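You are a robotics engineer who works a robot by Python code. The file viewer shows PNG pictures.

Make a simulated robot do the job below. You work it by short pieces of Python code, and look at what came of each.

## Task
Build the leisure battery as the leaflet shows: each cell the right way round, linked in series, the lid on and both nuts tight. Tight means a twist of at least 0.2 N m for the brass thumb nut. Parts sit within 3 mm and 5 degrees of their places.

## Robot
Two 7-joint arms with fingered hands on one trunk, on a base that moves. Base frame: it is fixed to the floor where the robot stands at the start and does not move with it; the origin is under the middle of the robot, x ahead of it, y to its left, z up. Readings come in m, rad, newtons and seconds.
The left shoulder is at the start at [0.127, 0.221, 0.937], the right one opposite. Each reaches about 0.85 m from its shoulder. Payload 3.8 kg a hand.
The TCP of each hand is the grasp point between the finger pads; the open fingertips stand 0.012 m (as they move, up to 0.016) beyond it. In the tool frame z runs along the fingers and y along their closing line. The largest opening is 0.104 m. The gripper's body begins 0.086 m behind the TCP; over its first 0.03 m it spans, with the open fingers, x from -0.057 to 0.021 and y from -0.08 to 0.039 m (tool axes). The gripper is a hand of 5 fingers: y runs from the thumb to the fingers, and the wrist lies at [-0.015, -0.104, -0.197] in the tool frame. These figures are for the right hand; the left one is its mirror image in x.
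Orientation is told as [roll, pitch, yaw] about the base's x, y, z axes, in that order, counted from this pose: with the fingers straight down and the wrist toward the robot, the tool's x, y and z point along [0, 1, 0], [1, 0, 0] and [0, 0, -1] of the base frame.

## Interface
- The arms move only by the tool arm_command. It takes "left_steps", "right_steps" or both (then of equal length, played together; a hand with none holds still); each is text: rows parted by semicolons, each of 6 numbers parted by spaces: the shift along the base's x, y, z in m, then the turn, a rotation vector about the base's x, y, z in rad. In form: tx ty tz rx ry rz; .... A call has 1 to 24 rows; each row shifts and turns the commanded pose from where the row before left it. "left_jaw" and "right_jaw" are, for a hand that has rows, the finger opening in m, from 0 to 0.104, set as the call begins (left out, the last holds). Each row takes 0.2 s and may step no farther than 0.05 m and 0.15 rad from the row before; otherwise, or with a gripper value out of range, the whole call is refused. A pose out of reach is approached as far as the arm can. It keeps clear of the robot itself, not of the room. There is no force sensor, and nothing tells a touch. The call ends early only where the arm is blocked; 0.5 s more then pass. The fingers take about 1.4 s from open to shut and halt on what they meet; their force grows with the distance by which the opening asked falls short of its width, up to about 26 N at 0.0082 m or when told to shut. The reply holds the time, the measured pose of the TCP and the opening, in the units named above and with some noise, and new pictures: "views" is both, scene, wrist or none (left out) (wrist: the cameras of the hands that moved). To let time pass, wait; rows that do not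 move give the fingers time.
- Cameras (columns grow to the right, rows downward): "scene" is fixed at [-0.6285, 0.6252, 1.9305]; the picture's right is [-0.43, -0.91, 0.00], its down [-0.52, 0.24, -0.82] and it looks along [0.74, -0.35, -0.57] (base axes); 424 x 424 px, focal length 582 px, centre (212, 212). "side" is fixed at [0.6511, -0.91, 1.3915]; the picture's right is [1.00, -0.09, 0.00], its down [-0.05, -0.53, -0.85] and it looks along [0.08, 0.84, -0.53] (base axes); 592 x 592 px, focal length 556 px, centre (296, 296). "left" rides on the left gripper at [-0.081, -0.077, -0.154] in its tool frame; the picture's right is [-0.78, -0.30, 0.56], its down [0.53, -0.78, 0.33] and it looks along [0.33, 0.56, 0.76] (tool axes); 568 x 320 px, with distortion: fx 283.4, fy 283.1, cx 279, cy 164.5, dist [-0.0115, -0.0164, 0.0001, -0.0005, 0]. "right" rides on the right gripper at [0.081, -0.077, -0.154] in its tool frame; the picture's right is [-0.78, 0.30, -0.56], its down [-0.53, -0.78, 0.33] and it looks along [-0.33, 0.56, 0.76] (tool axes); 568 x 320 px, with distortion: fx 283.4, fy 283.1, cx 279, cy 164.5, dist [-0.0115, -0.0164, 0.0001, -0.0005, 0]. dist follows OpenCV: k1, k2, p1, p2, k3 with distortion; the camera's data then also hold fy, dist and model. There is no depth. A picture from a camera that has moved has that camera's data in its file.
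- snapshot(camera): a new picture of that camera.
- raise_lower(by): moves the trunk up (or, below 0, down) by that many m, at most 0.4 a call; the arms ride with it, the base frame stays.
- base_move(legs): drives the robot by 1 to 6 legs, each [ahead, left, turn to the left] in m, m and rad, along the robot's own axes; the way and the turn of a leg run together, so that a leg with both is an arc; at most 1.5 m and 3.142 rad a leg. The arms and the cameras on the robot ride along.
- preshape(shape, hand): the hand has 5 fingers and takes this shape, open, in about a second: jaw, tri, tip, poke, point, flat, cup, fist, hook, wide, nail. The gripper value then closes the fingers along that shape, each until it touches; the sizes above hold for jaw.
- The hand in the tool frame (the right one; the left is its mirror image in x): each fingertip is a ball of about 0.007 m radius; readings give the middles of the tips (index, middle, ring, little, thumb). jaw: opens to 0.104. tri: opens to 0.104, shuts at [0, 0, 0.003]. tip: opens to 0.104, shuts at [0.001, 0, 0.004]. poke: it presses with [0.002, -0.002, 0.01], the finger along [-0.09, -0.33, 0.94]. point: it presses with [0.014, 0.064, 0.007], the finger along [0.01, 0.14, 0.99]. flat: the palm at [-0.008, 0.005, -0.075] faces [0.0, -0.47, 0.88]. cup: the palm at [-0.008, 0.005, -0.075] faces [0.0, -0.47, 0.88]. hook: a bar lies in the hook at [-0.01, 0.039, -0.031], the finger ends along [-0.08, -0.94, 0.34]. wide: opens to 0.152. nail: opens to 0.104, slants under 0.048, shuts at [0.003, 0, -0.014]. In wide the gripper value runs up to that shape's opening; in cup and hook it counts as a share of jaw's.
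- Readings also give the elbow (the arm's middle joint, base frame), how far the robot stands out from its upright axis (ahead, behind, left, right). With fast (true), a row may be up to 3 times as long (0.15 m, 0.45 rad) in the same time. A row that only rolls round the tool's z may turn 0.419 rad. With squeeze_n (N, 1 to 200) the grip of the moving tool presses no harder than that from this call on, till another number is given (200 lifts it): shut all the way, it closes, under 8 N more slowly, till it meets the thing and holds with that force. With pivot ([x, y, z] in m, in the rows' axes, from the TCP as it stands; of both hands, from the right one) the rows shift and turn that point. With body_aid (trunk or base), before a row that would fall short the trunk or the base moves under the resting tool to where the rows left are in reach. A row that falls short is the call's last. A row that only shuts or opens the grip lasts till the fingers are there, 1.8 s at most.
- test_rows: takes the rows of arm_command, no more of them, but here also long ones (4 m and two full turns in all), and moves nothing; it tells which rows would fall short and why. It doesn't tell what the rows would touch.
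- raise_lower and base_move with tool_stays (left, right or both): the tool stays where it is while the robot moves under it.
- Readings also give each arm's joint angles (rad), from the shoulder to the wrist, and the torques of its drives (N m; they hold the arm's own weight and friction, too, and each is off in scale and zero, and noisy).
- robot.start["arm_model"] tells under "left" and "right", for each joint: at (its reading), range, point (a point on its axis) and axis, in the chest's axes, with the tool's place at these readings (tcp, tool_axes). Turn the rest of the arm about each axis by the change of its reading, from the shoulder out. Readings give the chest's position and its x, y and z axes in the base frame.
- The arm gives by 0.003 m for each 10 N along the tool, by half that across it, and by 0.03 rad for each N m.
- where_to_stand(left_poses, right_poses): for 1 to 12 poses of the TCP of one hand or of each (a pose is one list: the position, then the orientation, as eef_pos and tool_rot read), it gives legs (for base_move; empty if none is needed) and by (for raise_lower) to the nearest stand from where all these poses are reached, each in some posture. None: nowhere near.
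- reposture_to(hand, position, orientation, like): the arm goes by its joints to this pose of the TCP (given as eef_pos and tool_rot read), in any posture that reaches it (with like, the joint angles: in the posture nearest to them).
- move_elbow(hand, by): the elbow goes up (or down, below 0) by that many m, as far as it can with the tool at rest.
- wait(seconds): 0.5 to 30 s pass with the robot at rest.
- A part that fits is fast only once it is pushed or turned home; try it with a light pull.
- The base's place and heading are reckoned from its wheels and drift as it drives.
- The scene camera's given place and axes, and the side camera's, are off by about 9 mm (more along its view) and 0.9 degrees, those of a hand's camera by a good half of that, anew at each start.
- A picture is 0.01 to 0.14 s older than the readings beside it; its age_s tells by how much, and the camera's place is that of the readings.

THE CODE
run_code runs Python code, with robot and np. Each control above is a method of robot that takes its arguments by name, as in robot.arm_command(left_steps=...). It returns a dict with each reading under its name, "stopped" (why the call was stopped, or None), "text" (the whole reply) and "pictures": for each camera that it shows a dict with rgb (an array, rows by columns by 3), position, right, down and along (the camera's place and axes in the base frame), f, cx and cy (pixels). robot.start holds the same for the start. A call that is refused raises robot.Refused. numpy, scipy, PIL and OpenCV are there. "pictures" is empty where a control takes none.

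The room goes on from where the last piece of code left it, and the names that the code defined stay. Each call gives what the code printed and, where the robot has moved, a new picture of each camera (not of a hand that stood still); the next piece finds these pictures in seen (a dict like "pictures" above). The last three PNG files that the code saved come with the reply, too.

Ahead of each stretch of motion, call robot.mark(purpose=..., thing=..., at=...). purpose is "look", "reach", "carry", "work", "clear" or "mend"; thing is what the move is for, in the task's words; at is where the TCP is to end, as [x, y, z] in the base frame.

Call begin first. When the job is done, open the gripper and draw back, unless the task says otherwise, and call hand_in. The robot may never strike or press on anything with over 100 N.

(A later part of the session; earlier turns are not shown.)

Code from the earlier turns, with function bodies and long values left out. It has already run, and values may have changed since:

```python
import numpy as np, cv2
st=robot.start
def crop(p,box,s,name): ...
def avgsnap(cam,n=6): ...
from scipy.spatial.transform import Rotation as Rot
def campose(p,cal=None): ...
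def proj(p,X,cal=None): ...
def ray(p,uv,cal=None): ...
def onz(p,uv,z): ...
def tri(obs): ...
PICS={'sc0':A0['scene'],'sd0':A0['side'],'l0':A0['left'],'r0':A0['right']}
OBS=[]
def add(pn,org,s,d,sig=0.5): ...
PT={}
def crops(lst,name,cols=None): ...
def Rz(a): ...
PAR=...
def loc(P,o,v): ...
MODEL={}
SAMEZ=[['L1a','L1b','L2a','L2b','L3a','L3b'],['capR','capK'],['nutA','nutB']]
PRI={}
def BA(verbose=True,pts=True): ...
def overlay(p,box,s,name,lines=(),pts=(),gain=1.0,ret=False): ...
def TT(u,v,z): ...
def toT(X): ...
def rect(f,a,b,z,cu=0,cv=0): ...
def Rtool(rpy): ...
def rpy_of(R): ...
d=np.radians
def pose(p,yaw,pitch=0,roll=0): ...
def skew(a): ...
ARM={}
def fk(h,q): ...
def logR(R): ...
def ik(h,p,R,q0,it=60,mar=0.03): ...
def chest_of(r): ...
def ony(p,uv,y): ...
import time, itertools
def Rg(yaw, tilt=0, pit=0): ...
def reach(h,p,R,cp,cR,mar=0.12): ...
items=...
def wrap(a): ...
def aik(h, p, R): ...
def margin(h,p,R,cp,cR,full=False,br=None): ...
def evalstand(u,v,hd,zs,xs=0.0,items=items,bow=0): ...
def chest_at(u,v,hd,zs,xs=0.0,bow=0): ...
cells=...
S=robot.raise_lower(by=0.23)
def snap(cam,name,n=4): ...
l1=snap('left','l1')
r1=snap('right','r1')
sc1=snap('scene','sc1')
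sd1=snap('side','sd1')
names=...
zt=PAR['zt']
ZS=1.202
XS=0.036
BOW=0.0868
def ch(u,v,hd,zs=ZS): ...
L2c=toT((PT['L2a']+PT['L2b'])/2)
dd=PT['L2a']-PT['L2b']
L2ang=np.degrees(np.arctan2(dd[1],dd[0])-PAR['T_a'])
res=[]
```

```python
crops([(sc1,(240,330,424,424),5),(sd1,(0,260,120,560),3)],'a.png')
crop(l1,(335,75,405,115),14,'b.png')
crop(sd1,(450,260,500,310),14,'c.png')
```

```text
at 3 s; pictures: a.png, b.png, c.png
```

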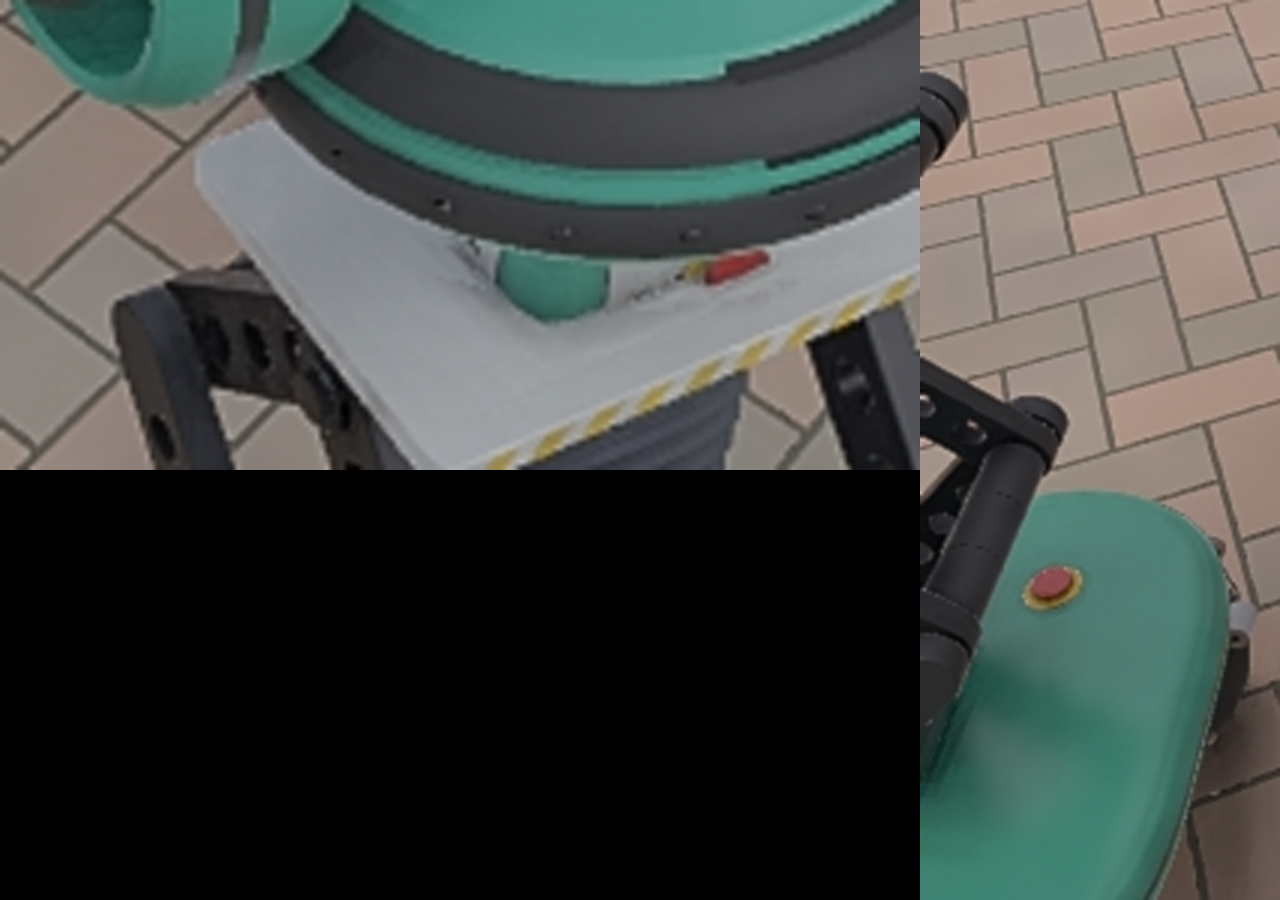

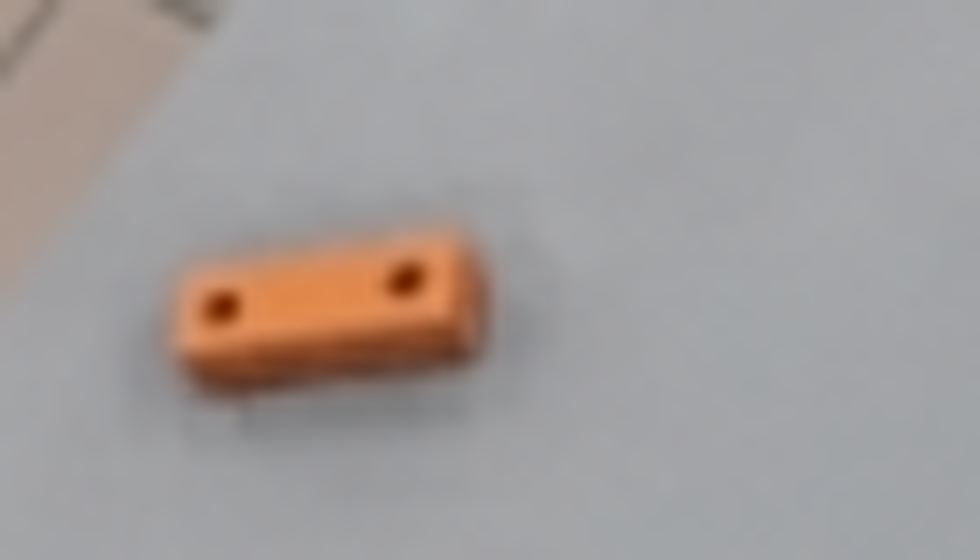

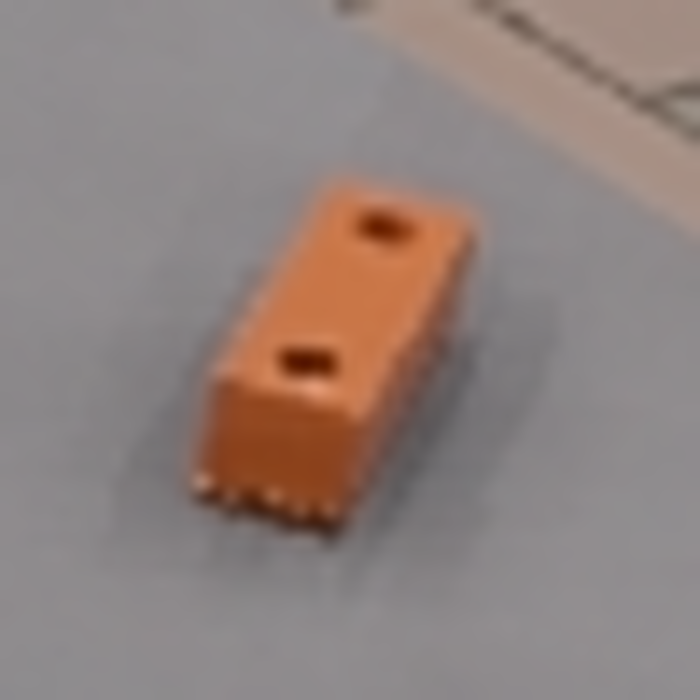

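```python
k=tri([(sc1,(268,392)),(sd1,(9,290))]); print(k,proj(sc1,k),proj(sd1,k))
for z in (.84,.88,.92,.96): print(z,onz(sc1,(280,362),z),onz(sc1,(332,424),z),onz(sc1,(424,388),z))
for y in (.06,.09,.12,.15): print(y,ony(sd1,(16,291),y))
def base_in_T(r):
    x,y,hd=r['robot x, y, heading']; q=toT([x,y,0]); return q[0],q[1],np.degrees(hd-PAR['T_a'])
def leg_to(a,b):
    th=d(b[2]-a[2]); dv=Rz(-d(a[2]))[:2,:2]@np.array([b[0]-a[0],b[1]-a[1]])
    V=np.eye(2) if abs(th)<1e-6 else np.array([[np.sin(th),-(1-np.cos(th))],[1-np.cos(th),np.sin(th)]])/th
    w=np.linalg.solve(V,dv); return [float(w[0]),float(w[1]),float(th)]
def leg_path(a,leg,n=10):
    out=[]
    for s in np.linspace(1e-4,1,n):
        th=leg[2]*s; V=np.array([[np.sin(th),-(1-np.cos(th))],[1-np.cos(th),np.sin(th)]])/th
        p=np.array(a[:2])+Rz(d(a[2]))[:2,:2]@V@(np.array(leg[:2])*s); out.append((p[0],p[1],a[2]+np.degrees(th)))
    return out
def clear(b,kx=0.17,ky=0.13): return min(-0.174-(b[0]+(Rz(d(b[2]))@[kx,s*ky,0])[0]) for s in(1,-1))
a=base_in_T(S); print(a)
lg=leg_to(a,(-.375,-.07,-76)); print(lg,[round(clear(b),3) for b in leg_path(a,lg)])
```

```text
[0.134  0.1214 0.7759] [267.3542 391.567 ] [  8.1928 290.484 ]
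0.84 [0.154  0.0796 0.84  ] [-0.0409  0.0645  0.84  ] [-0.0499 -0.181   0.84  ]
0.88 [0.1253 0.0996 0.88  ] [-0.0625  0.085   0.88  ] [-0.0711 -0.1515  0.88  ]
0.92 [0.0965 0.1196 0.92  ] [-0.084   0.1055  0.92  ] [-0.0924 -0.122   0.92  ]
0.96 [0.0678 0.1395 0.96  ] [-0.1056  0.126   0.96  ] [-0.1136 -0.0924  0.96  ]
0.06 [0.179  0.06   0.8106]
0.09 [0.1645 0.09   0.7926]
0.12 [0.1499 0.12   0.7747]
0.15 [0.1354 0.15   0.7567]
(np.float64(-0.5853351291728062), np.float64(0.18751384873662127), np.float64(-21.632814604530214))
[0.3451081919234644, -0.01170128348487061, -0.9488863901931233] [np.float64(0.205), np.float64(0.166), np.float64(0.131), np.float64(0.101), np.float64(0.076), np.float64(0.056), np.float64(0.042), np.float64(0.033), np.float64(0.031), np.float64(0.034)]
at 3 s; pictures: none, as the robot has not moved
```

```python
robot.mark(purpose='reach',thing='far link',at=[1.105,0.043,0.793])
S=robot.base_move(legs=[lg])
print(S['text']); print(base_in_T(S))
```

```text
time: 10.4
left_eef_pos: [0.7624, -0.4031, 1.4187]
left_tool_rot: [-0.001, -0.001, -0.751]
left_width: 0.1041
left_shape: jaw
left_fingertips: [[-0.0056, 0.0586, 0.0025], [0.0109, 0.0592, 0.0044], [0.0281, 0.06, 0.0002], [0.0428, 0.0569, -0.0188], [0.0002, -0.059, 0.0015]]
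left_joint angles: [2.154, 0.117, -0.735, 0.667, 0.798, -1.906, 0.346]
left_joint torques: [23.46, 1.22, 2.14, 2.95, -0.2, 0.96, -0.08]
left_elbow: [0.6143, -0.1267, 1.364]
right_eef_pos: [0.3536, -0.6979, 1.3641]
right_tool_rot: [0.001, 0.004, -0.749]
right_width: 0.1038
right_shape: jaw
right_fingertips: [[0.0058, 0.0578, 0.0028], [-0.0108, 0.0586, 0.0047], [-0.0279, 0.0586, -0.0001], [-0.0428, 0.0574, -0.0194], [0.0002, -0.0592, 0.0023]]
right_joint angles: [-0.094, 2.281, 0.668, 1.365, 2.087, -1.41, 0.244]
right_joint torques: [9.11, 6.25, 7.85, -3.87, -0.19, 0.86, -0.03]
right_elbow: [0.026, -0.4873, 1.4014]
trunk travel left (down, up): [-0.277, 0.179]
robot x, y, heading: [0.25, -0.1066, -0.751]
stands out: [0.652, 0.374, 0.341, 0.504]
chest position: [0.2447, -0.1034, 1.2071]
chest axes: [[0.7286, -0.6796, -0.0858], [0.6821, 0.7313, 0.0001], [0.0627, -0.0586, 0.9963]]
stopped in leg 1: the robot was blocked (the scanner: something stands in the base's way); the commanded pose is now the measured one
(np.float64(-0.39092717978408187), np.float64(-0.0052877311699532515), np.float64(-64.71924079836812))
at 10 s; pictures: scene, right, left, side
```

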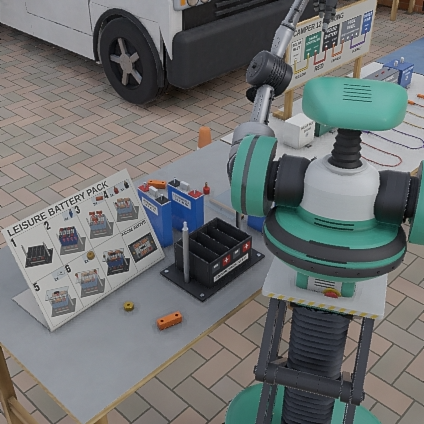

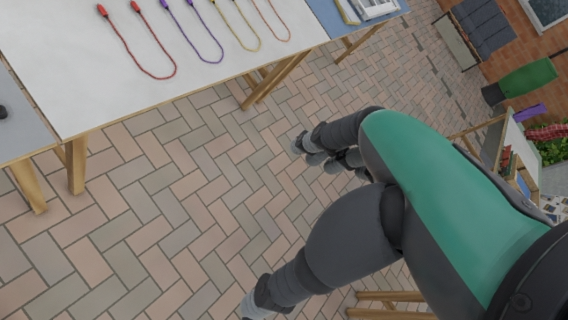

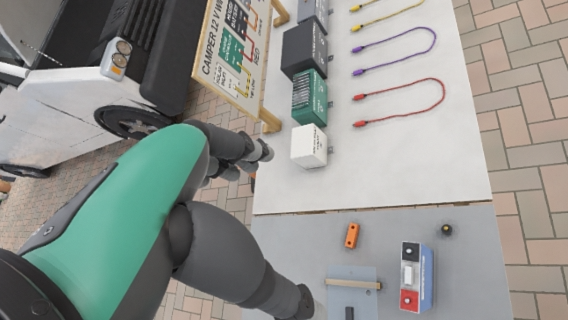

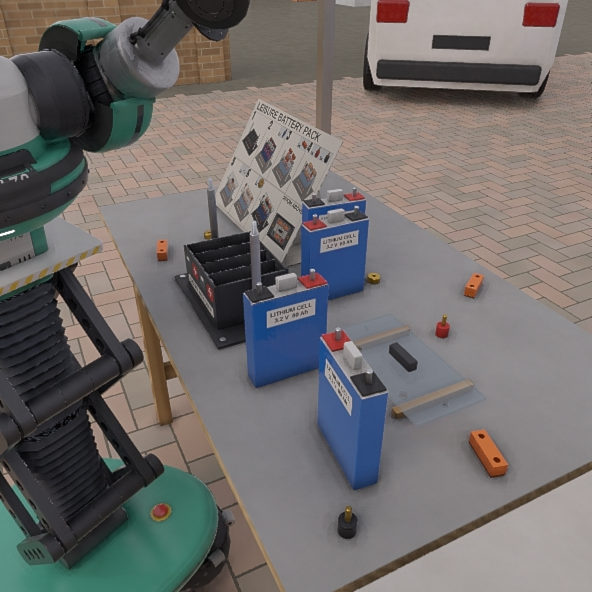

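```python
def new_stand(k,r):
    c=np.array(r['robot x, y, heading'][:2]+[0.])
    PAR.update({f'S{k}_x':0.,f'S{k}_y':0.,f'S{k}_a':0.,f'S{k}_z':0.}); PRI.update({f'S{k}_x':(0,.02),f'S{k}_y':(0,.02),f'S{k}_a':(0,.03),f'S{k}_z':(0,.001)})
    def warp(P,X): return (np.asarray(X)-c)@Rz(P[f'S{k}_a']).T+c+[P[f'S{k}_x'],P[f'S{k}_y'],P[f'S{k}_z']]
    def unwarp(P,X): return (np.asarray(X)-c-[P[f'S{k}_x'],P[f'S{k}_y'],P[f'S{k}_z']])@Rz(P[f'S{k}_a'])+c
    return warp,unwarp
WARP,UNWARP=new_stand(1,S); SK=1
def W(X): return WARP(PAR,X)
def snap(cam,name,n=4):
    p=avgsnap(cam,n); p['cam']=cam; PICS[name]=p
    if cam in('left','right'): p['warp']=WARP; p['unwarp']=UNWARP
    return p
_ov=overlay
def overlay(p,box,s,name,lines=(),pts=(),gain=1.0,ret=False):
    w=(lambda X:p['warp'](PAR,np.array(X))) if 'warp' in p else (lambda X:np.array(X))
    L=[(w(l[0]),l[1]) if isinstance(l,tuple) else w(l) for l in lines]
    return _ov(p,box,s,name,L,[w(x) for x in pts],gain,ret)
l2=snap('left','l2')
overlay(l2,(310,200,480,320),7,'a.png',pts=[PT[n] for n in names+['Dtmp','Dtpp','Domp','Dopp']])
cp,cR=chest_of(S)
L2w=(PT['L2a']+PT['L2b'])/2; L2yaw=np.degrees(np.arctan2(dd[1],dd[0]))-90
for t in (0,10,15,20,25,30):
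    m,q,E=margin('left',np.array([L2w[0],L2w[1],zt+.011]),Rg(L2yaw,t),cp,cR,True,br=-1); print(t,round(m,2),q,E)
```

```text
0 -0.25 None None
10 -0.04 None None
15 0.07 [ 1.4412  0.5987  2.4516  0.5191 -1.4928 -0.558  -1.4764] [0.7085 0.0129 1.1321]
20 0.16 [ 1.4901  0.5231  2.4076  0.6545 -1.3646 -0.4809 -1.6408] [ 0.7083 -0.0102  1.1418]
25 0.23 [ 1.4867  0.4385  2.3161  0.7454 -1.1739 -0.4334 -1.7771] [ 0.7039 -0.0326  1.1408]
30 0.29 [ 1.4603  0.3589  2.229   0.8106 -0.9895 -0.3918 -1.8937] [ 0.697  -0.0524  1.1343]
at 10 s; pictures: a.png
```

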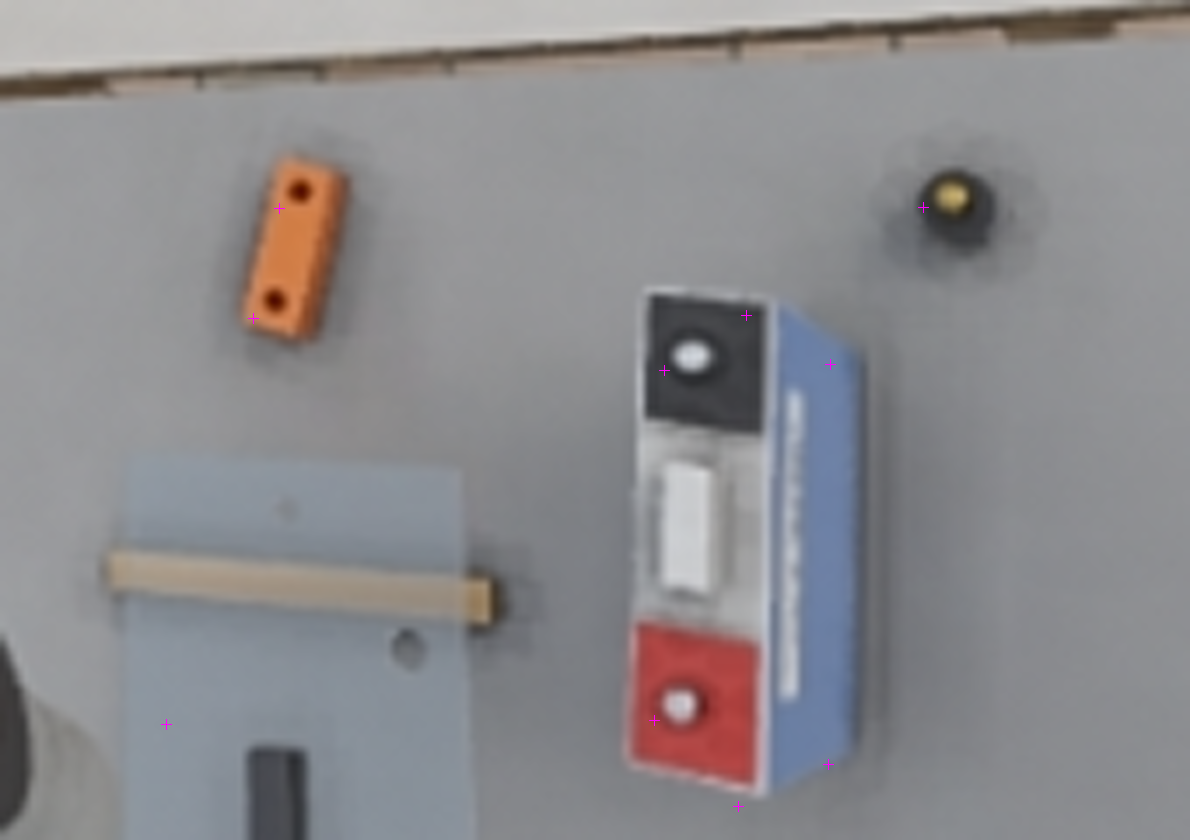

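```python
add('l2',(310,200),7,dict(L3b=(300,190),L3a=(274,300),capK=(952,196),Db=(692,355),Dr=(681,705),Dtmp=(777,298),Dtpp=(767,797),Dtmm=(644,286),Dtpm=(625,765)),0.5)
BA(pts=False)
zt=PAR['zt']
def postures(h,p,R,r,step=3,mm=0.1):
    cp,cR=chest_of(r); Q,E,L=aik(h,cR.T@(p-cp),cR.T@R)
    if Q is None: print('far',L); return
    lim=ARM[h]['lim']; m=np.minimum(Q-lim[:,0],lim[:,1]-Q).min(1); q0=np.array(r[h+'_joint angles'])
    print('L',L)
    for i in np.where(m>mm)[0][::step]: print(i,np.round(Q[i],2),'m %.2f'%m[i],'E',np.round(cp+cR@E[i],3),'dq %.2f'%np.linalg.norm(Q[i]-q0))
    return Q
L2w=W((PT['L2a']+PT['L2b'])/2); dd=W(PT['L2a'])-W(PT['L2b']); L2yaw=np.degrees(np.arctan2(dd[1],dd[0]))-90; print(L2w,L2yaw)
Q=postures('left',np.array([L2w[0],L2w[1],zt+.014]),Rg(L2yaw,20),S)
```

```text
scene [ 0.0014  0.0003 -0.0003  0.0013 -0.0034 -0.0048] [0.0046 0.0042 0.006  0.0022 0.0026 0.0028]
side [ 0.0002 -0.0002 -0.0036 -0.0068 -0.0063 -0.0079] [0.0036 0.0029 0.0038 0.0015 0.0028 0.0019]
left [-0.002  -0.0055 -0.0009 -0.005   0.0015  0.0064] [0.0024 0.0029 0.003  0.002  0.0014 0.0024]
right [-0.0041  0.0034 -0.0007  0.0049 -0.0034  0.0058] [0.0028 0.0024 0.0029 0.0022 0.0017 0.0026]
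zt 0.7810(0.0032); cl 0.0643(0.0003); cw 0.0173(0.0002); ch 0.1617(0.0008); sh 0.1829(0.0008); ss 0.0451(0.0002); tl 0.0160(0.0003); tw 0.0051(0.0003); th 0.1839(0.0009); A_x 0.8195(0.0032); A_y 0.1494(0.0030); A_a 15.81deg(0.46); B_x 0.8080(0.0031); B_y 0.0494(0.0029); B_a 201.53deg(0.37); C_x 0.6981(0.0029); C_y -0.1867(0.0027); C_a 21.81deg(0.31); D_x 0.7690(0.0030); D_y -0.3710(0.0029); D_a 105.39deg(0.28); T_x 0.6114(0.0029); T_y 0.0428(0.0027); T_a 21.69deg(0.19); bu 0.0751(0.0003); bv 0.1250(0.0005); bz 0.0083(0.0010); pv 0.1122(0.0005); pz 0.2175(0.0011); sz 0.1959(0.0011); S1_x -0.0022(0.0025); S1_y -0.0001(0.0032); S1_a -0.71deg(0.25); S1_z 0.0003(0.0010)
res sc0 Dr [ 0.1723 -1.0692]
rms 0.5308323576597425
[1.1045 0.0323 0.8011] -35.280943411019
L 0.6050238593735248
3 [ 1.51  0.51  2.41  0.67 -1.37 -0.48 -1.65] m 0.15 E [ 0.708 -0.016  1.146] dq 4.61
6 [ 1.45  0.46  2.24  0.67 -1.21 -0.54 -1.61] m 0.32 E [ 0.704 -0.025  1.134] dq 4.38
9 [ 1.38  0.42  2.08  0.67 -1.05 -0.6  -1.56] m 0.49 E [ 0.699 -0.031  1.121] dq 4.17
12 [ 1.31  0.39  1.91  0.67 -0.9  -0.65 -1.5 ] m 0.64 E [ 0.694 -0.034  1.106] dq 3.95
15 [ 1.23  0.37  1.74  0.67 -0.76 -0.7  -1.43] m 0.64 E [ 0.688 -0.034  1.092] dq 3.75
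18 [ 1.16  0.36  1.57  0.67 -0.62 -0.74 -1.35] m 0.64 E [ 0.682 -0.03   1.078] dq 3.55
21 [ 1.08  0.37  1.4   0.67 -0.48 -0.78 -1.27] m 0.64 E [ 0.677 -0.023  1.065] dq 3.36
24 [ 1.    0.39  1.23  0.67 -0.34 -0.8  -1.19] m 0.64 E [ 0.672 -0.014  1.054] dq 3.18
27 [ 0.93  0.42  1.06  0.67 -0.2  -0.82 -1.1 ] m 0.64 E [ 0.669 -0.002  1.044] dq 3.01
30 [ 0.86  0.46  0.9   0.67 -0.06 -0.83 -1.01] m 0.64 E [0.665 0.011 1.038] dq 2.86
33 [ 0.81  0.51  0.73  0.67  0.08 -0.83 -0.92] m 0.64 E [0.663 0.026 1.034] dq 2.72
36 [ 0.75  0.56  0.56  0.67  0.22 -0.82 -0.84] m 0.64 E [0.663 0.041 1.032] dq 2.60
39 [ 0.71  0.63  0.38  0.67  0.36 -0.8  -0.75] m 0.64 E [0.663 0.056 1.034] dq 2.49
42 [ 0.69  0.7   0.2   0.67  0.5  -0.77 -0.67] m 0.64 E [0.664 0.071 1.039] dq 2.40
45 [ 0.68  0.77  0.01  0.67  0.64 -0.74 -0.59] m 0.64 E [0.667 0.084 1.047] dq 2.33
48 [ 0.69  0.84 -0.19  0.67  0.78 -0.69 -0.51] m 0.64 E [0.67  0.096 1.057] dq 2.28
51 [ 0.72  0.91 -0.41  0.67  0.93 -0.64 -0.44] m 0.64 E [0.675 0.104 1.069] dq 2.24
54 [ 0.78  0.98 -0.66  0.67  1.08 -0.59 -0.38] m 0.64 E [0.68  0.11  1.082] dq 2.23
57 [ 0.88  1.03 -0.94  0.67  1.23 -0.53 -0.33] m 0.64 E [0.685 0.113 1.096] dq 2.24
60 [ 1.01  1.06 -1.25  0.67  1.4  -0.47 -0.3 ] m 0.64 E [0.691 0.113 1.111] dq 2.30
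63 [ 1.16  1.07 -1.57  0.67  1.59 -0.4  -0.29] m 0.64 E [0.696 0.109 1.125] dq 2.43
66 [ 1.31  1.06 -1.9   0.67  1.81 -0.34 -0.31] m 0.64 E [0.701 0.103 1.138] dq 2.62
69 [ 1.44  1.03 -2.21  0.67  2.09 -0.28 -0.39] m 0.36 E [0.706 0.094 1.149] dq 2.89
93 [1.51 0.51 2.41 0.67 1.77 0.48 1.49] m 0.15 E [ 0.708 -0.016  1.146] dq 4.29
96 [1.45 0.46 2.24 0.67 1.93 0.54 1.53] m 0.32 E [ 0.704 -0.025  1.134] dq 4.26
99 [1.38 0.42 2.08 0.67 2.09 0.6  1.58] m 0.49 E [ 0.699 -0.031  1.121] dq 4.25
102 [1.31 0.39 1.91 0.67 2.24 0.65 1.64] m 0.62 E [ 0.694 -0.034  1.106] dq 4.25
105 [1.23 0.37 1.74 0.67 2.38 0.7  1.71] m 0.48 E [ 0.688 -0.034  1.092] dq 4.27
108 [1.16 0.36 1.57 0.67 2.52 0.74 1.79] m 0.34 E [ 0.682 -0.03   1.078] dq 4.29
111 [1.08 0.37 1.4  0.67 2.66 0.78 1.87] m 0.20 E [ 0.677 -0.023  1.065] dq 4.33
130 [ 0.7   0.65  0.32  0.67 -2.74  0.79  2.42] m 0.13 E [0.663 0.061 1.036] dq 5.25
133 [ 0.68  0.72  0.14  0.67 -2.6   0.76  2.5 ] m 0.27 E [0.665 0.076 1.042] dq 5.16
136 [ 0.68  0.8  -0.05  0.67 -2.45  0.72  2.58] m 0.41 E [0.668 0.088 1.05 ] dq 5.06
139 [ 0.69  0.87 -0.26  0.67 -2.31  0.68  2.66] m 0.35 E [0.672 0.099 1.061] dq 4.96
142 [ 0.74  0.94 -0.49  0.67 -2.17  0.63  2.72] m 0.28 E [0.676 0.107 1.073] dq 4.86
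145 [ 0.81  0.99 -0.75  0.67 -2.01  0.57  2.78] m 0.22 E [0.681 0.112 1.087] dq 4.75
148 [ 0.92  1.04 -1.04  0.67 -1.85  0.51  2.82] m 0.18 E [0.687 0.114 1.101] dq 4.63
151 [ 1.06  1.07 -1.35  0.67 -1.68  0.45  2.85] m 0.15 E [0.692 0.112 1.115] dq 4.52
154 [ 1.21  1.07 -1.68  0.67 -1.48  0.38  2.85] m 0.15 E [0.698 0.108 1.129] dq 4.41
157 [ 1.35  1.05 -2.    0.67 -1.24  0.32  2.81] m 0.19 E [0.703 0.1   1.142] dq 4.28
160 [ 1.47  1.01 -2.3   0.67 -0.94  0.26  2.71] m 0.26 E [0.707 0.09  1.152] dq 4.13
at 10 s; pictures: none, as the robot has not moved
```

```python
def pick_posture(h,p,R,r,score):
    cp,cR=chest_of(r); Q,E,L=aik(h,cR.T@(p-cp),cR.T@R)
    lim=ARM[h]['lim']; m=np.minimum(Q-lim[:,0],lim[:,1]-Q).min(1); Ew=cp+E@cR.T
    sc=np.array([score(Q[i],Ew[i],m[i]) for i in range(len(Q))]); i=sc.argmin(); return Q[i],Ew[i],m[i]
def jpath(h,q0,q1,r,n=8):
    cp,cR=chest_of(r)
    for s in np.linspace(0,1,n):
        p,R,ps,_=fk(h,q0+(q1-q0)*s); print('tcp',cp+cR@p,'elb',cp+cR@ps[3],'wr',cp+cR@ps[5],'z',(cR@R)[:,2])
Rh=Rg(L2yaw,20); ph=np.array([L2w[0],L2w[1],zt+.075])
q1,E,m=pick_posture('left',ph,Rh,S,lambda q,E,m:np.linalg.norm(q-np.array([1.3,1.06,-1.7,.8,1.7,-.45,-.3])))
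print(q1,E,m); jpath('left',np.array(S['left_joint angles']),q1,S)
robot.mark(purpose='reach',thing='far link',at=[float(L2w[0]),float(L2w[1]),float(zt+.014)])
S=robot.preshape(shape='tri',hand='left'); print(S['left_fingertips'],S['left_width'])
S=robot.reposture_to(hand='left',position=ph.tolist(),orientation=rpy_of(Rh).tolist(),like=q1.tolist())
print(S['text'])
```

```text
[ 1.3975  1.2118 -1.7584  0.8863  1.4931 -0.4875 -0.135 ] [0.6947 0.1392 1.1652] 0.8072205673174142
tcp [ 0.7599 -0.4021  1.4203] elb [ 0.6144 -0.1261  1.3627] wr [ 0.6935 -0.3194  1.6173] z [ 0.002  -0.0021 -1.    ]
tcp [ 0.8525 -0.3961  1.3629] elb [ 0.6523 -0.1034  1.3304] wr [ 0.7761 -0.3102  1.5548] z [ 0.0466 -0.0242 -0.9986]
tcp [ 0.9368 -0.3734  1.2902] elb [ 0.6825 -0.0744  1.2953] wr [ 0.8506 -0.2898  1.479 ] z [ 0.0907 -0.0181 -0.9957]
tcp [ 1.0086 -0.3321  1.2053] elb [ 0.7038 -0.0393  1.2597] wr [ 0.9138 -0.2552  1.3928] z [ 0.129   0.0111 -0.9916]
tcp [ 1.064  -0.2709  1.1127] elb [0.7155 0.0011 1.2265] wr [ 0.9622 -0.2042  1.3004] z [ 0.1587  0.0582 -0.9856]
tcp [ 1.0999 -0.189   1.0185] elb [0.7176 0.0455 1.1982] wr [ 0.9924 -0.1357  1.2074] z [ 0.1792  0.1194 -0.9766]
tcp [ 1.1137 -0.0872  0.9303] elb [0.7104 0.0923 1.1772] wr [ 1.0017 -0.0504  1.1204] z [ 0.1916  0.193  -0.9623]
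tcp [1.1044 0.0323 0.8561] elb [0.6947 0.1392 1.1653] wr [0.9884 0.0491 1.0467] z [ 0.1976  0.2791 -0.9397]
[[-0.0083, 0.0572, 0.0034], [0.0089, 0.0589, 0.004], [0.0249, -0.0077, -0.0501], [0.0366, -0.0087, -0.0562], [0.0002, -0.059, 0.0015]] 0.1022
time: 13.9
left_eef_pos: [1.1035, 0.0331, 0.8551]
left_tool_rot: [0.346, -0.004, -0.617]
left_width: 0.1022
left_shape: tri
left_fingertips: [[-0.0083, 0.0572, 0.0034], [0.0089, 0.0589, 0.004], [0.0245, -0.0063, -0.0552], [0.0355, -0.0089, -0.0615], [-0.0004, -0.0593, 0.0018]]
left_joint angles: [1.311, 1.23, -1.609, 0.909, 1.424, -0.515, -0.131]
left_joint torques: [17.79, 6.11, 4.55, -1.32, -0.19, 0.88, -0.02]
left_elbow: [0.6936, 0.146, 1.1547]
right_eef_pos: [0.3537, -0.698, 1.3641]
right_tool_rot: [0.001, 0.004, -0.749]
right_width: 0.1038
right_shape: jaw
right_fingertips: [[0.0058, 0.0578, 0.0028], [-0.0108, 0.0586, 0.0047], [-0.0279, 0.0586, -0.0001], [-0.0428, 0.0574, -0.0194], [0.0002, -0.0592, 0.0023]]
right_joint angles: [-0.093, 2.283, 0.67, 1.36, 2.089, -1.414, 0.243]
right_joint torques: [8.86, 6.02, 7.91, -3.76, -0.12, 0.84, -0.01]
right_elbow: [0.0264, -0.4838, 1.3977]
trunk travel left (down, up): [-0.277, 0.179]
robot x, y, heading: [0.25, -0.1066, -0.751]
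stands out: [0.607, 0.374, 0.726, 0.503]
chest position: [0.2457, -0.1033, 1.2043]
chest axes: [[0.7285, -0.6794, -0.0873], [0.682, 0.7313, 0.0001], [0.0638, -0.0596, 0.9962]]
at 14 s; pictures: scene, left, side
```

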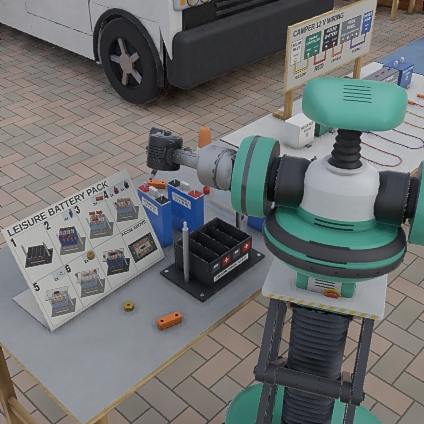

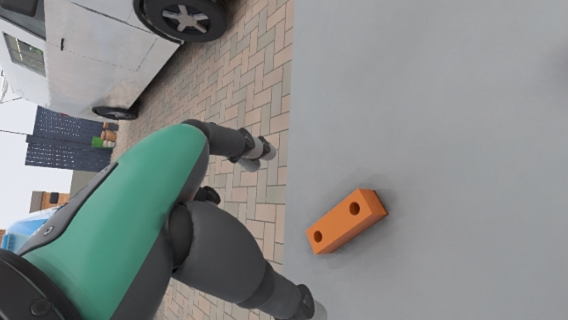

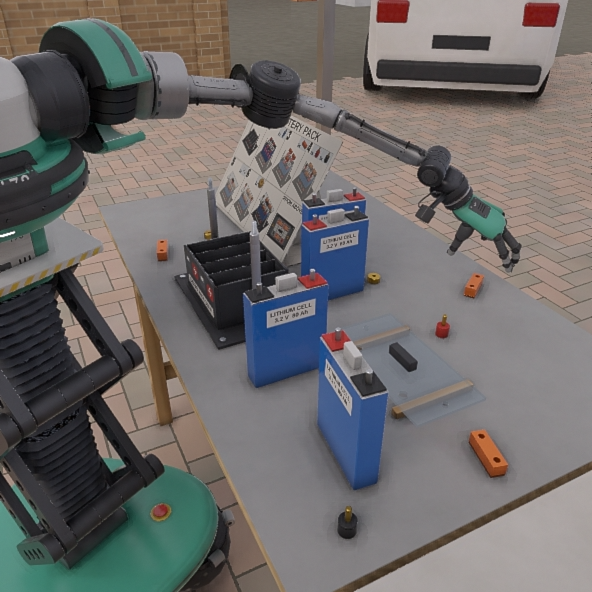

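```python
l3=snap('left','l3'); sd3=snap('side','sd3',6)
def tcp(r,h): return np.array(r[h+'_eef_pos']),Rtool(r[h+'_tool_rot'])
def tips(r,h):
    p,R=tcp(r,h); return p+np.array(r[h+'_fingertips'])@R.T
def ball(p,X,r,n=24):
    t=campose(p)[1]; a=X-t; a/=np.linalg.norm(a); b=np.cross(a,[0.3,0.2,1]); b/=np.linalg.norm(b); c=np.cross(a,b)
    return [X+r*(np.cos(s)*b+np.sin(s)*c) for s in np.linspace(0,2*np.pi,n)]
tp=[UNWARP(PAR,x) for x in tips(S,'left')[[0,1,4]]]
overlay(l3,(220,110,410,320),6,'a.png',lines=[ball(l3,x,.007) for x in tp],pts=[PT['L2a'],PT['L2b']])
overlay(sd3,(410,170,540,310),8,'b.png',lines=[ball(sd3,x,.007) for x in tp],pts=[PT['L2a'],PT['L2b']])
```

```text
at 14 s; pictures: a.png, b.png
```

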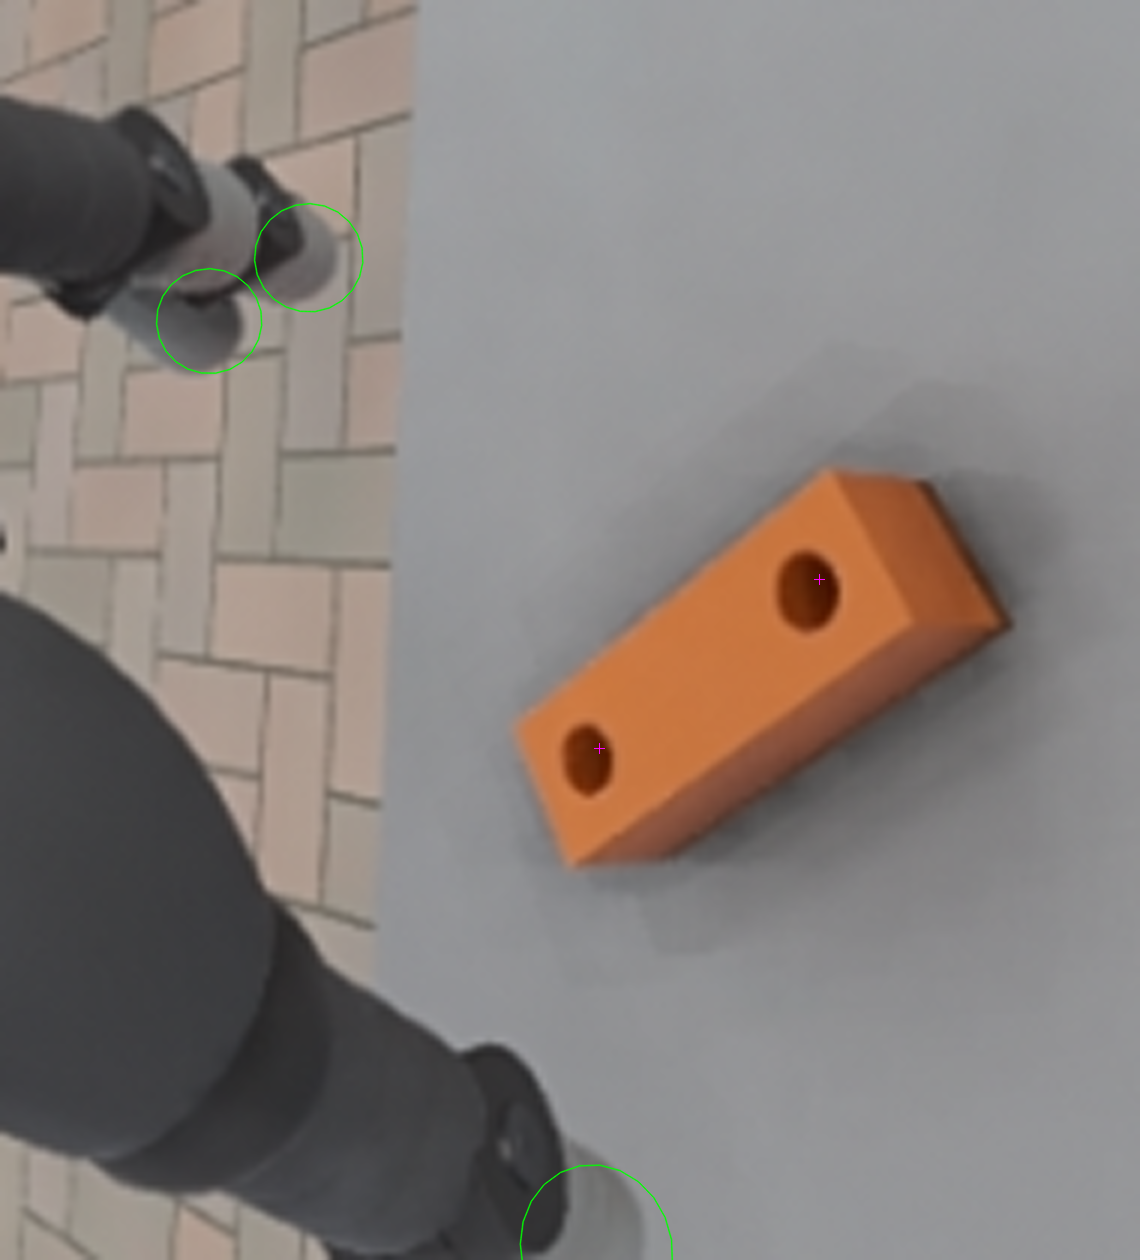

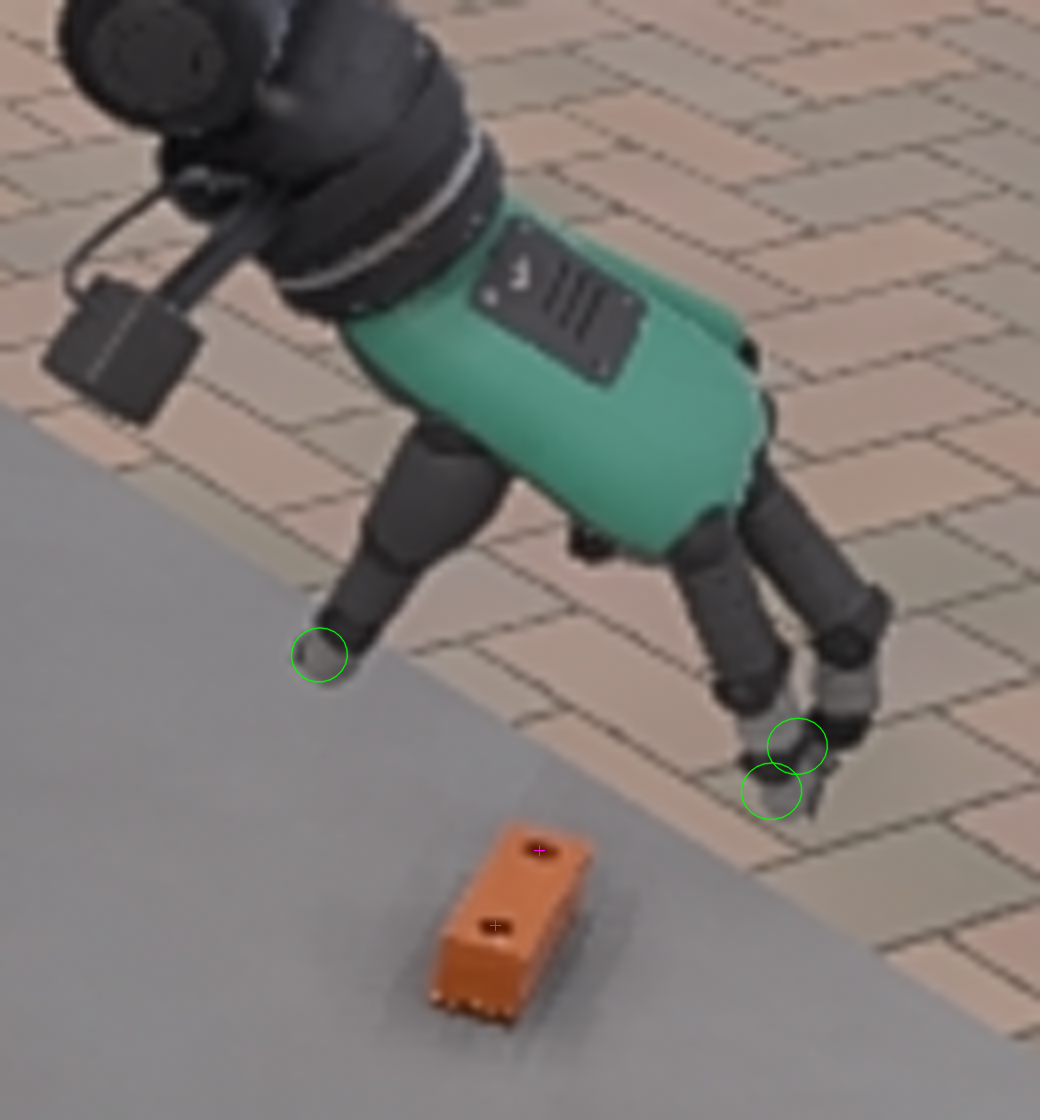

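```python
ps=[robot.snapshot(camera='left') for i in range(4)]
for r in ps: print(r['pictures']['left']['position'],r['pictures']['left']['along'],r.get('left_eef_pos'),r.get('left_tool_rot'))
MOUNT={}
for h in('left','right'):
    p,R=tcp(st,h); q=st['pictures'][h]; Rc=np.array([q['right'],q['down'],q['along']]).T
    MOUNT[h]=(R.T@(q['position']-p),R.T@Rc); print(h,MOUNT[h][0],'\n',MOUNT[h][1])
```

```text
[ 0.9665 -0.0265  0.9728] [ 0.7869  0.1453 -0.5998] None None
[ 0.9665 -0.0265  0.9728] [ 0.7869  0.1453 -0.5998] None None
[ 0.9665 -0.0265  0.9728] [ 0.7869  0.1453 -0.5998] None None
[ 0.9665 -0.0265  0.9728] [ 0.7869  0.1453 -0.5998] None None
left [-0.08   -0.0772 -0.154 ] 
 [[-0.7779  0.5337  0.3317]
 [-0.2958 -0.7766  0.5561]
 [ 0.5544  0.3345  0.7621]]
right [ 0.0816 -0.0764 -0.1553] 
 [[-0.7764 -0.5348 -0.3335]
 [ 0.2962 -0.7768  0.5558]
 [-0.5563  0.3328  0.7614]]
at 14 s; pictures: none, as the robot has not moved
```

```python
Rm=(MOUNT['right'][1]+np.diag([-1,1,1])@MOUNT['left'][1]@np.diag([-1,1,1]))/2
U,_,Vt=np.linalg.svd(Rm); Rm=U@Vt
MNT={'right':(np.array([.081,-.077,-.154]),Rm),'left':(np.array([-.081,-.077,-.154]),np.diag([-1,1,1])@Rm@np.diag([-1,1,1]))}
def tool_from_cam(p):
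    R,t=campose(p,np.zeros(6)); a,B=MNT[p['cam']]; Rt=R@B.T; return t-Rt@a,Rt
def fk_w(r,h):
    cp,cR=chest_of(r); p,R,_,_=fk(h,np.array(r[h+'_joint angles'])); return cp+cR@p,cR@R
p,R=tool_from_cam(l3); print('cmd',ph,rpy_of(Rh)); print('cam',p,rpy_of(R)); print('read',S['left_eef_pos'],S['left_tool_rot']); p2,R2=fk_w(S,'left'); print('fk',p2,rpy_of(R2))
for nm in('l0','r0','l1','r1'):
    p,R=tool_from_cam(PICS[nm]); print(nm,p,rpy_of(R))
def add_tip(pn,name,Xb,uv,sig,unwarp):
    MODEL[name]=(lambda P,Xb=Xb: unwarp(P,Xb)) if unwarp else (lambda P,Xb=Xb: Xb)
    OBS.append((pn,name,np.array(uv,float),sig))
def tipsc(p,r,h):
    t,R=tool_from_cam(p); return t+np.array(r[h+'_fingertips'])@R.T
tb=tipsc(l3,S,'left')
add_tip('l3','t3i',tb[0],(220+288/6,110+254/6),1.0,UNWARP)
add_tip('l3','t3m',tb[1],(220+193/6,110+324/6),1.0,UNWARP)
add_tip('sd3','t3i',tb[0],(410+776/8,170+791/8),0.7,UNWARP)
add_tip('sd3','t3t',tb[4],(410+323/8,170+657/8),0.7,UNWARP)
# link model
PAR.update(ll=.033,lw=.011,lh=.02,ls=.022)
for k in('L1','L2','L3'):
    c=(PT[k+'a']+PT[k+'b'])/2; dd=PT[k+'a']-PT[k+'b']; PAR.update({k+'_x':c[0],k+'_y':c[1],k+'_a':np.arctan2(dd[1],dd[0])})
    MODEL[k+'a']=lambda P,k=k: loc(P,k,[P['ls'],0,P['lh']]); MODEL[k+'b']=lambda P,k=k: loc(P,k,[-P['ls'],0,P['lh']])
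    for sx,a in((1,'p'),(-1,'m')):
        for sy,b in((1,'p'),(-1,'m')):
            MODEL[k+'t'+a+b]=lambda P,k=k,sx=sx,sy=sy: loc(P,k,[sx*P['ll'],sy*P['lw'],P['lh']])
            MODEL[k+'o'+a+b]=lambda P,k=k,sx=sx,sy=sy: loc(P,k,[sx*P['ll'],sy*P['lw'],0])
SAMEZ[:]=[['capR','capK'],['nutA','nutB']]
add('l3',(220,110),6,dict(L2a=(587,760),L2b=(808,591),L2tpm=(513,725),L2tpp=(571,868),L2tmp=(911,621),L2tmm=(831,466),L2omp=(1014,624),L2omm=(931,484)),0.5)
add('sd3',(410,170),8,dict(L2a=(541,850),L2b=(496,926)),0.4)
BA(pts=False); zt=PAR['zt']
```

```text
cmd [1.1045 0.0323 0.856 ] [ 0.3491  0.     -0.6158]
cam [1.1042 0.0339 0.8562] [ 0.3503 -0.0028 -0.6171]
read [1.1035, 0.0331, 0.8551] [0.346, -0.004, -0.617]
fk [1.104  0.0323 0.8559] [ 0.3476 -0.005  -0.6188]
l0 [0.5755 0.1332 1.1877] [-0.0003  0.0008  0.0011]
r0 [ 0.4795 -0.3601  1.1348] [-0.0013  0.0002  0.0001]
l1 [0.5771 0.1334 1.4149] [ 0.0032  0.0028 -0.0003]
r1 [ 0.48   -0.3615  1.3636] [-0.0012  0.0076  0.0015]
scene [ 0.0026  0.0008 -0.0021  0.0014 -0.0036 -0.005 ] [0.0042 0.0039 0.0047 0.0021 0.0024 0.0025]
side [-0.      0.0014 -0.005  -0.0059 -0.0065 -0.0087] [0.0027 0.0019 0.0027 0.0014 0.0021 0.0016]
left [-0.001  -0.0052 -0.0018 -0.0051  0.0008  0.0059] [0.0006 0.0007 0.0015 0.0015 0.0012 0.0019]
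right [-0.0035  0.0049 -0.0011  0.0055 -0.0033  0.006 ] [0.0016 0.0015 0.0016 0.002  0.0016 0.0022]
zt 0.7799(0.0015); cl 0.0643(0.0002); cw 0.0173(0.0002); ch 0.1623(0.0007); sh 0.1837(0.0007); ss 0.0452(0.0002); tl 0.0160(0.0003); tw 0.0051(0.0003); th 0.1846(0.0008); A_x 0.8191(0.0011); A_y 0.1491(0.0011); A_a 15.86deg(0.45); B_x 0.8076(0.0011); B_y 0.0489(0.0010); B_a 201.59deg(0.35); C_x 0.6976(0.0013); C_y -0.1875(0.0012); C_a 21.81deg(0.29); D_x 0.7686(0.0016); D_y -0.3722(0.0015); D_a 105.41deg(0.27); T_x 0.6107(0.0010); T_y 0.0421(0.0009); T_a 21.73deg(0.15); bu 0.0751(0.0003); bv 0.1251(0.0004); bz 0.0090(0.0009); pv 0.1123(0.0004); pz 0.2183(0.0009); sz 0.1967(0.0009); S1_x -0.0030(0.0011); S1_y 0.0010(0.0022); S1_a -0.68deg(0.16); S1_z 0.0012(0.0010); ll 0.0328(0.0004); lw 0.0107(0.0002); lh 0.0208(0.0005); ls 0.0221(0.0002); L1_x 0.4378(0.0014); L1_y 0.2533(0.0016); L1_a 95.52deg(1.78); L2_x 1.1050(0.0016); L2_y 0.0431(0.0016); L2_a 55.34deg(0.38); L3_x 0.9650(0.0018); L3_y -0.3991(0.0018); L3_a 95.91deg(1.08)
res sc0 Dr [ 0.2216 -1.0435]
res l3 t3i [0.7191 0.8823]
rms 0.5386341763417302
at 14 s; pictures: none, as the robot has not moved
```

```python
from scipy.spatial.transform import Slerp
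CMD={'left':(ph.copy(),Rh.copy()),'right':tcp(S,'right')}
def plan(h,wps,v=0.04,w=0.12,blend=0.04,vend=None,start=None):
    # wps: list of (p,R); returns poses per row along a corner-rounded path with eased ends
    P=[CMD[h] if start is None else start]+[(np.array(p,float),R) for p,R in wps]
    seg=[max(np.linalg.norm(b[0]-a[0]),np.linalg.norm(logR(b[1]@a[1].T))*v/w,1e-6) for a,b in zip(P[:-1],P[1:])]
    s=np.r_[0,np.cumsum(seg)]; L=s[-1]
    ss=np.linspace(0,L,max(int(L/0.0005),20)+1); ds=ss[1]
    pos=np.array([np.interp(ss,s,[p[0][i] for p in P]) for i in range(3)]).T
    q=Slerp(s,Rot.from_matrix([p[1] for p in P]))(np.clip(ss,0,L)).as_quat()
    for i in range(1,len(q)):
        if q[i]@q[i-1]<0: q[i]=-q[i]
    X=np.c_[pos,q]; k=int(blend/ds)
    if len(P)>2 and k>0:
        C=np.vstack([np.zeros(7),np.cumsum(X,0)]); n=len(X); Y=X.copy()
        for i in range(n):
            kk=min(k,i,n-1-i); Y[i]=(C[i+kk+1]-C[i-kk])/(2*kk+1)
        X=Y
    n=1
    while True:
        t=(np.arange(n)+.5); e=min(2.5,n/2); prof=np.minimum(1,np.minimum(t/e,(n-t)/e)*0.85+0.15); st_=prof/prof.sum()*L
        if st_.max()<=v: break
        n+=1
    sr=np.cumsum(st_); sr[-1]=L
    Xr=np.array([np.interp(sr,ss,X[:,i]) for i in range(7)]).T
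    return [(x[:3],Rot.from_quat(x[3:]).as_matrix()) for x in Xr]
def rows_of(h,poses,start=None):
    a=CMD[h] if start is None else start; out=[]
    for b in poses:
        out.append(' '.join('%.5f'%x for x in np.r_[b[0]-a[0],logR(b[1]@a[1].T)])); a=b
    return out
LOG=[]
def run(poses,jaw={},show=True,**kw):
    global S
    n=max(len(p) for p in poses.values())
    poses={h:p+[p[-1]]*(n-len(p)) for h,p in poses.items()}
    nch=-(-n//24); per=-(-n//nch)
    for c in range(nch):
        a={}
        for h,p in poses.items():
            a[h+'_steps']='; '.join(rows_of(h,p[c*per:(c+1)*per]))
            if h in jaw and c==0: a[h+'_jaw']=float(jaw[h])
        S=robot.arm_command(**a,**kw); LOG.append(S)
        for h,p in poses.items(): CMD[h]=p[min((c+1)*per,n)-1]
        short=any(np.linalg.norm(tcp(S,h)[0]-CMD[h][0])>0.02 for h in poses)
        if S['stopped'] or short:
            print('STOPPED',S['stopped'],S['text'][-400:])
            for h in poses: CMD[h]=tcp(S,h)
            return False
    if show:
        for h in poses:
            p,R=tcp(S,h); print(h,'t',S['time'],'err mm',np.round(1000*(p-CMD[h][0]),1),'rot',np.round(logR(R@CMD[h][1].T),3),'w',S[h+'_width'],'q',S[h+'_joint angles'],'elb',S[h+'_elbow'],'tq',S[h+'_joint torques'])
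    return True
def go(h,wps,jaw=None,v=0.04,w=0.12,blend=0.04,**kw):
    return run({h:plan(h,wps,v,w,blend)},{} if jaw is None else {h:jaw},**kw)
def grip(h,jaw,**kw): return run({h:[CMD[h]]},{h:jaw},**kw)
def test(h,wps,start=None):
    t=robot.test_rows(**{h+'_steps':'; '.join(rows_of(h,[(np.array(p),R) for p,R in wps]))})['text']; print(t); return t
def WA(a): return np.degrees(a+PAR[f'S{SK}_a'])
L2w=W(loc(PAR,'L2',[0,0,0])); L2yaw=WA(PAR['L2_a'])-90; Rh=Rg(L2yaw,20); print(L2w,L2yaw)
off=-Rh@np.array([0,0,0.005]); off[2]=0
pg=L2w+off+[0,0,0.016]
go('left',[(pg+[0,0,0.025],Rh)],jaw=0.042,v=0.012)
print(S['left_fingertips']); print(tips(S,'left')-L2w)
```

```text
[1.1037 0.034  0.7811] -35.333552903121344
left t 15.2 err mm [-1.4  1.1  0.6] rot [-0.005 -0.001 -0.   ] w 0.0442 q [1.255, 1.168, -1.653, 0.82, 1.504, -0.433, -0.164] elb [0.6967, 0.1318, 1.1458] tq [16.82, 6.82, 4.11, -1.59, -0.03, 0.89, -0.09]
[[-0.0089, 0.0281, 0.0039], [0.0096, 0.0291, 0.0043], [0.0245, -0.0063, -0.0552], [0.0355, -0.0089, -0.0615], [-0.0001, -0.0311, 0.0028]]
[[ 0.0165 -0.0223  0.0351]
 [ 0.0275 -0.0085  0.041 ]
 [-0.0052  0.0071  0.1019]
 [-0.0026  0.0153  0.1115]
 [-0.0272  0.0184  0.0389]]
at 15 s; pictures: scene, left, side
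```

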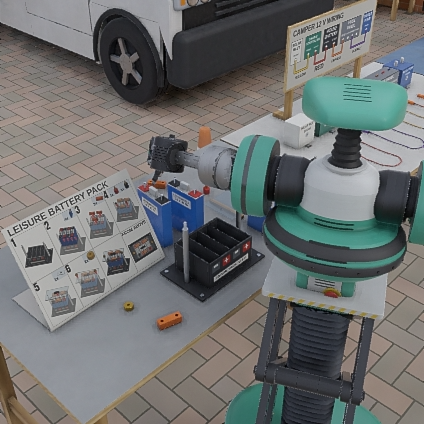

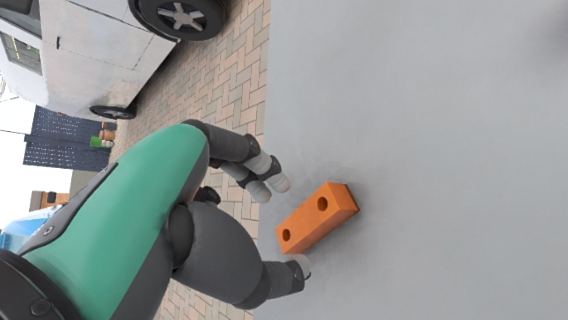

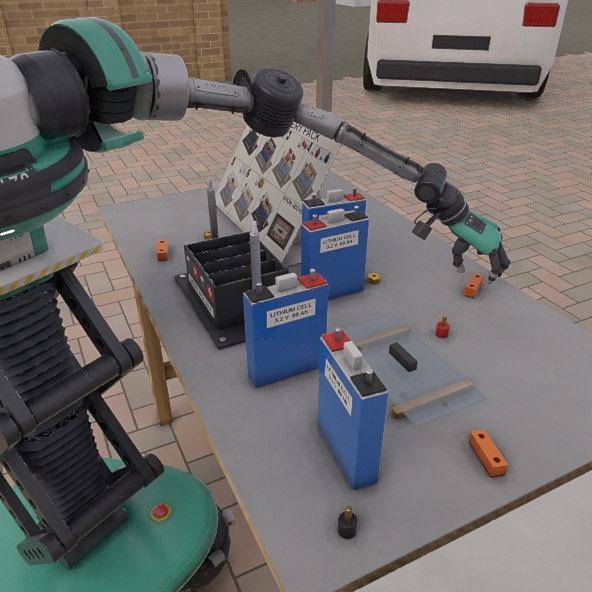

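```python
l4=snap('left','l4'); sd4=snap('side','sd4',6)
def box(o,a,b,z0,z1):
    f=lambda u,v,z: loc(PAR,o,[u,v,z])
    return [rect(f,a,b,z0),rect(f,a,b,z1)]+[[f(sx*a,sy*b,z0),f(sx*a,sy*b,z1)] for sx in(1,-1) for sy in(1,-1)]
tb=tipsc(l4,S,'left'); tp=[UNWARP(PAR,x) for x in tb[[0,1,4]]]
overlay(l4,(220,130,390,310),6,'a.png',lines=[ball(l4,x,.007) for x in tp]+box('L2',PAR['ll'],PAR['lw'],0,PAR['lh']),pts=[PT['L2a'],PT['L2b']])
overlay(sd4,(430,220,530,310),10,'b.png',lines=[ball(sd4,x,.007) for x in tp],pts=[PT['L2a'],PT['L2b']])
```

```text
at 15 s; pictures: a.png, b.png
```

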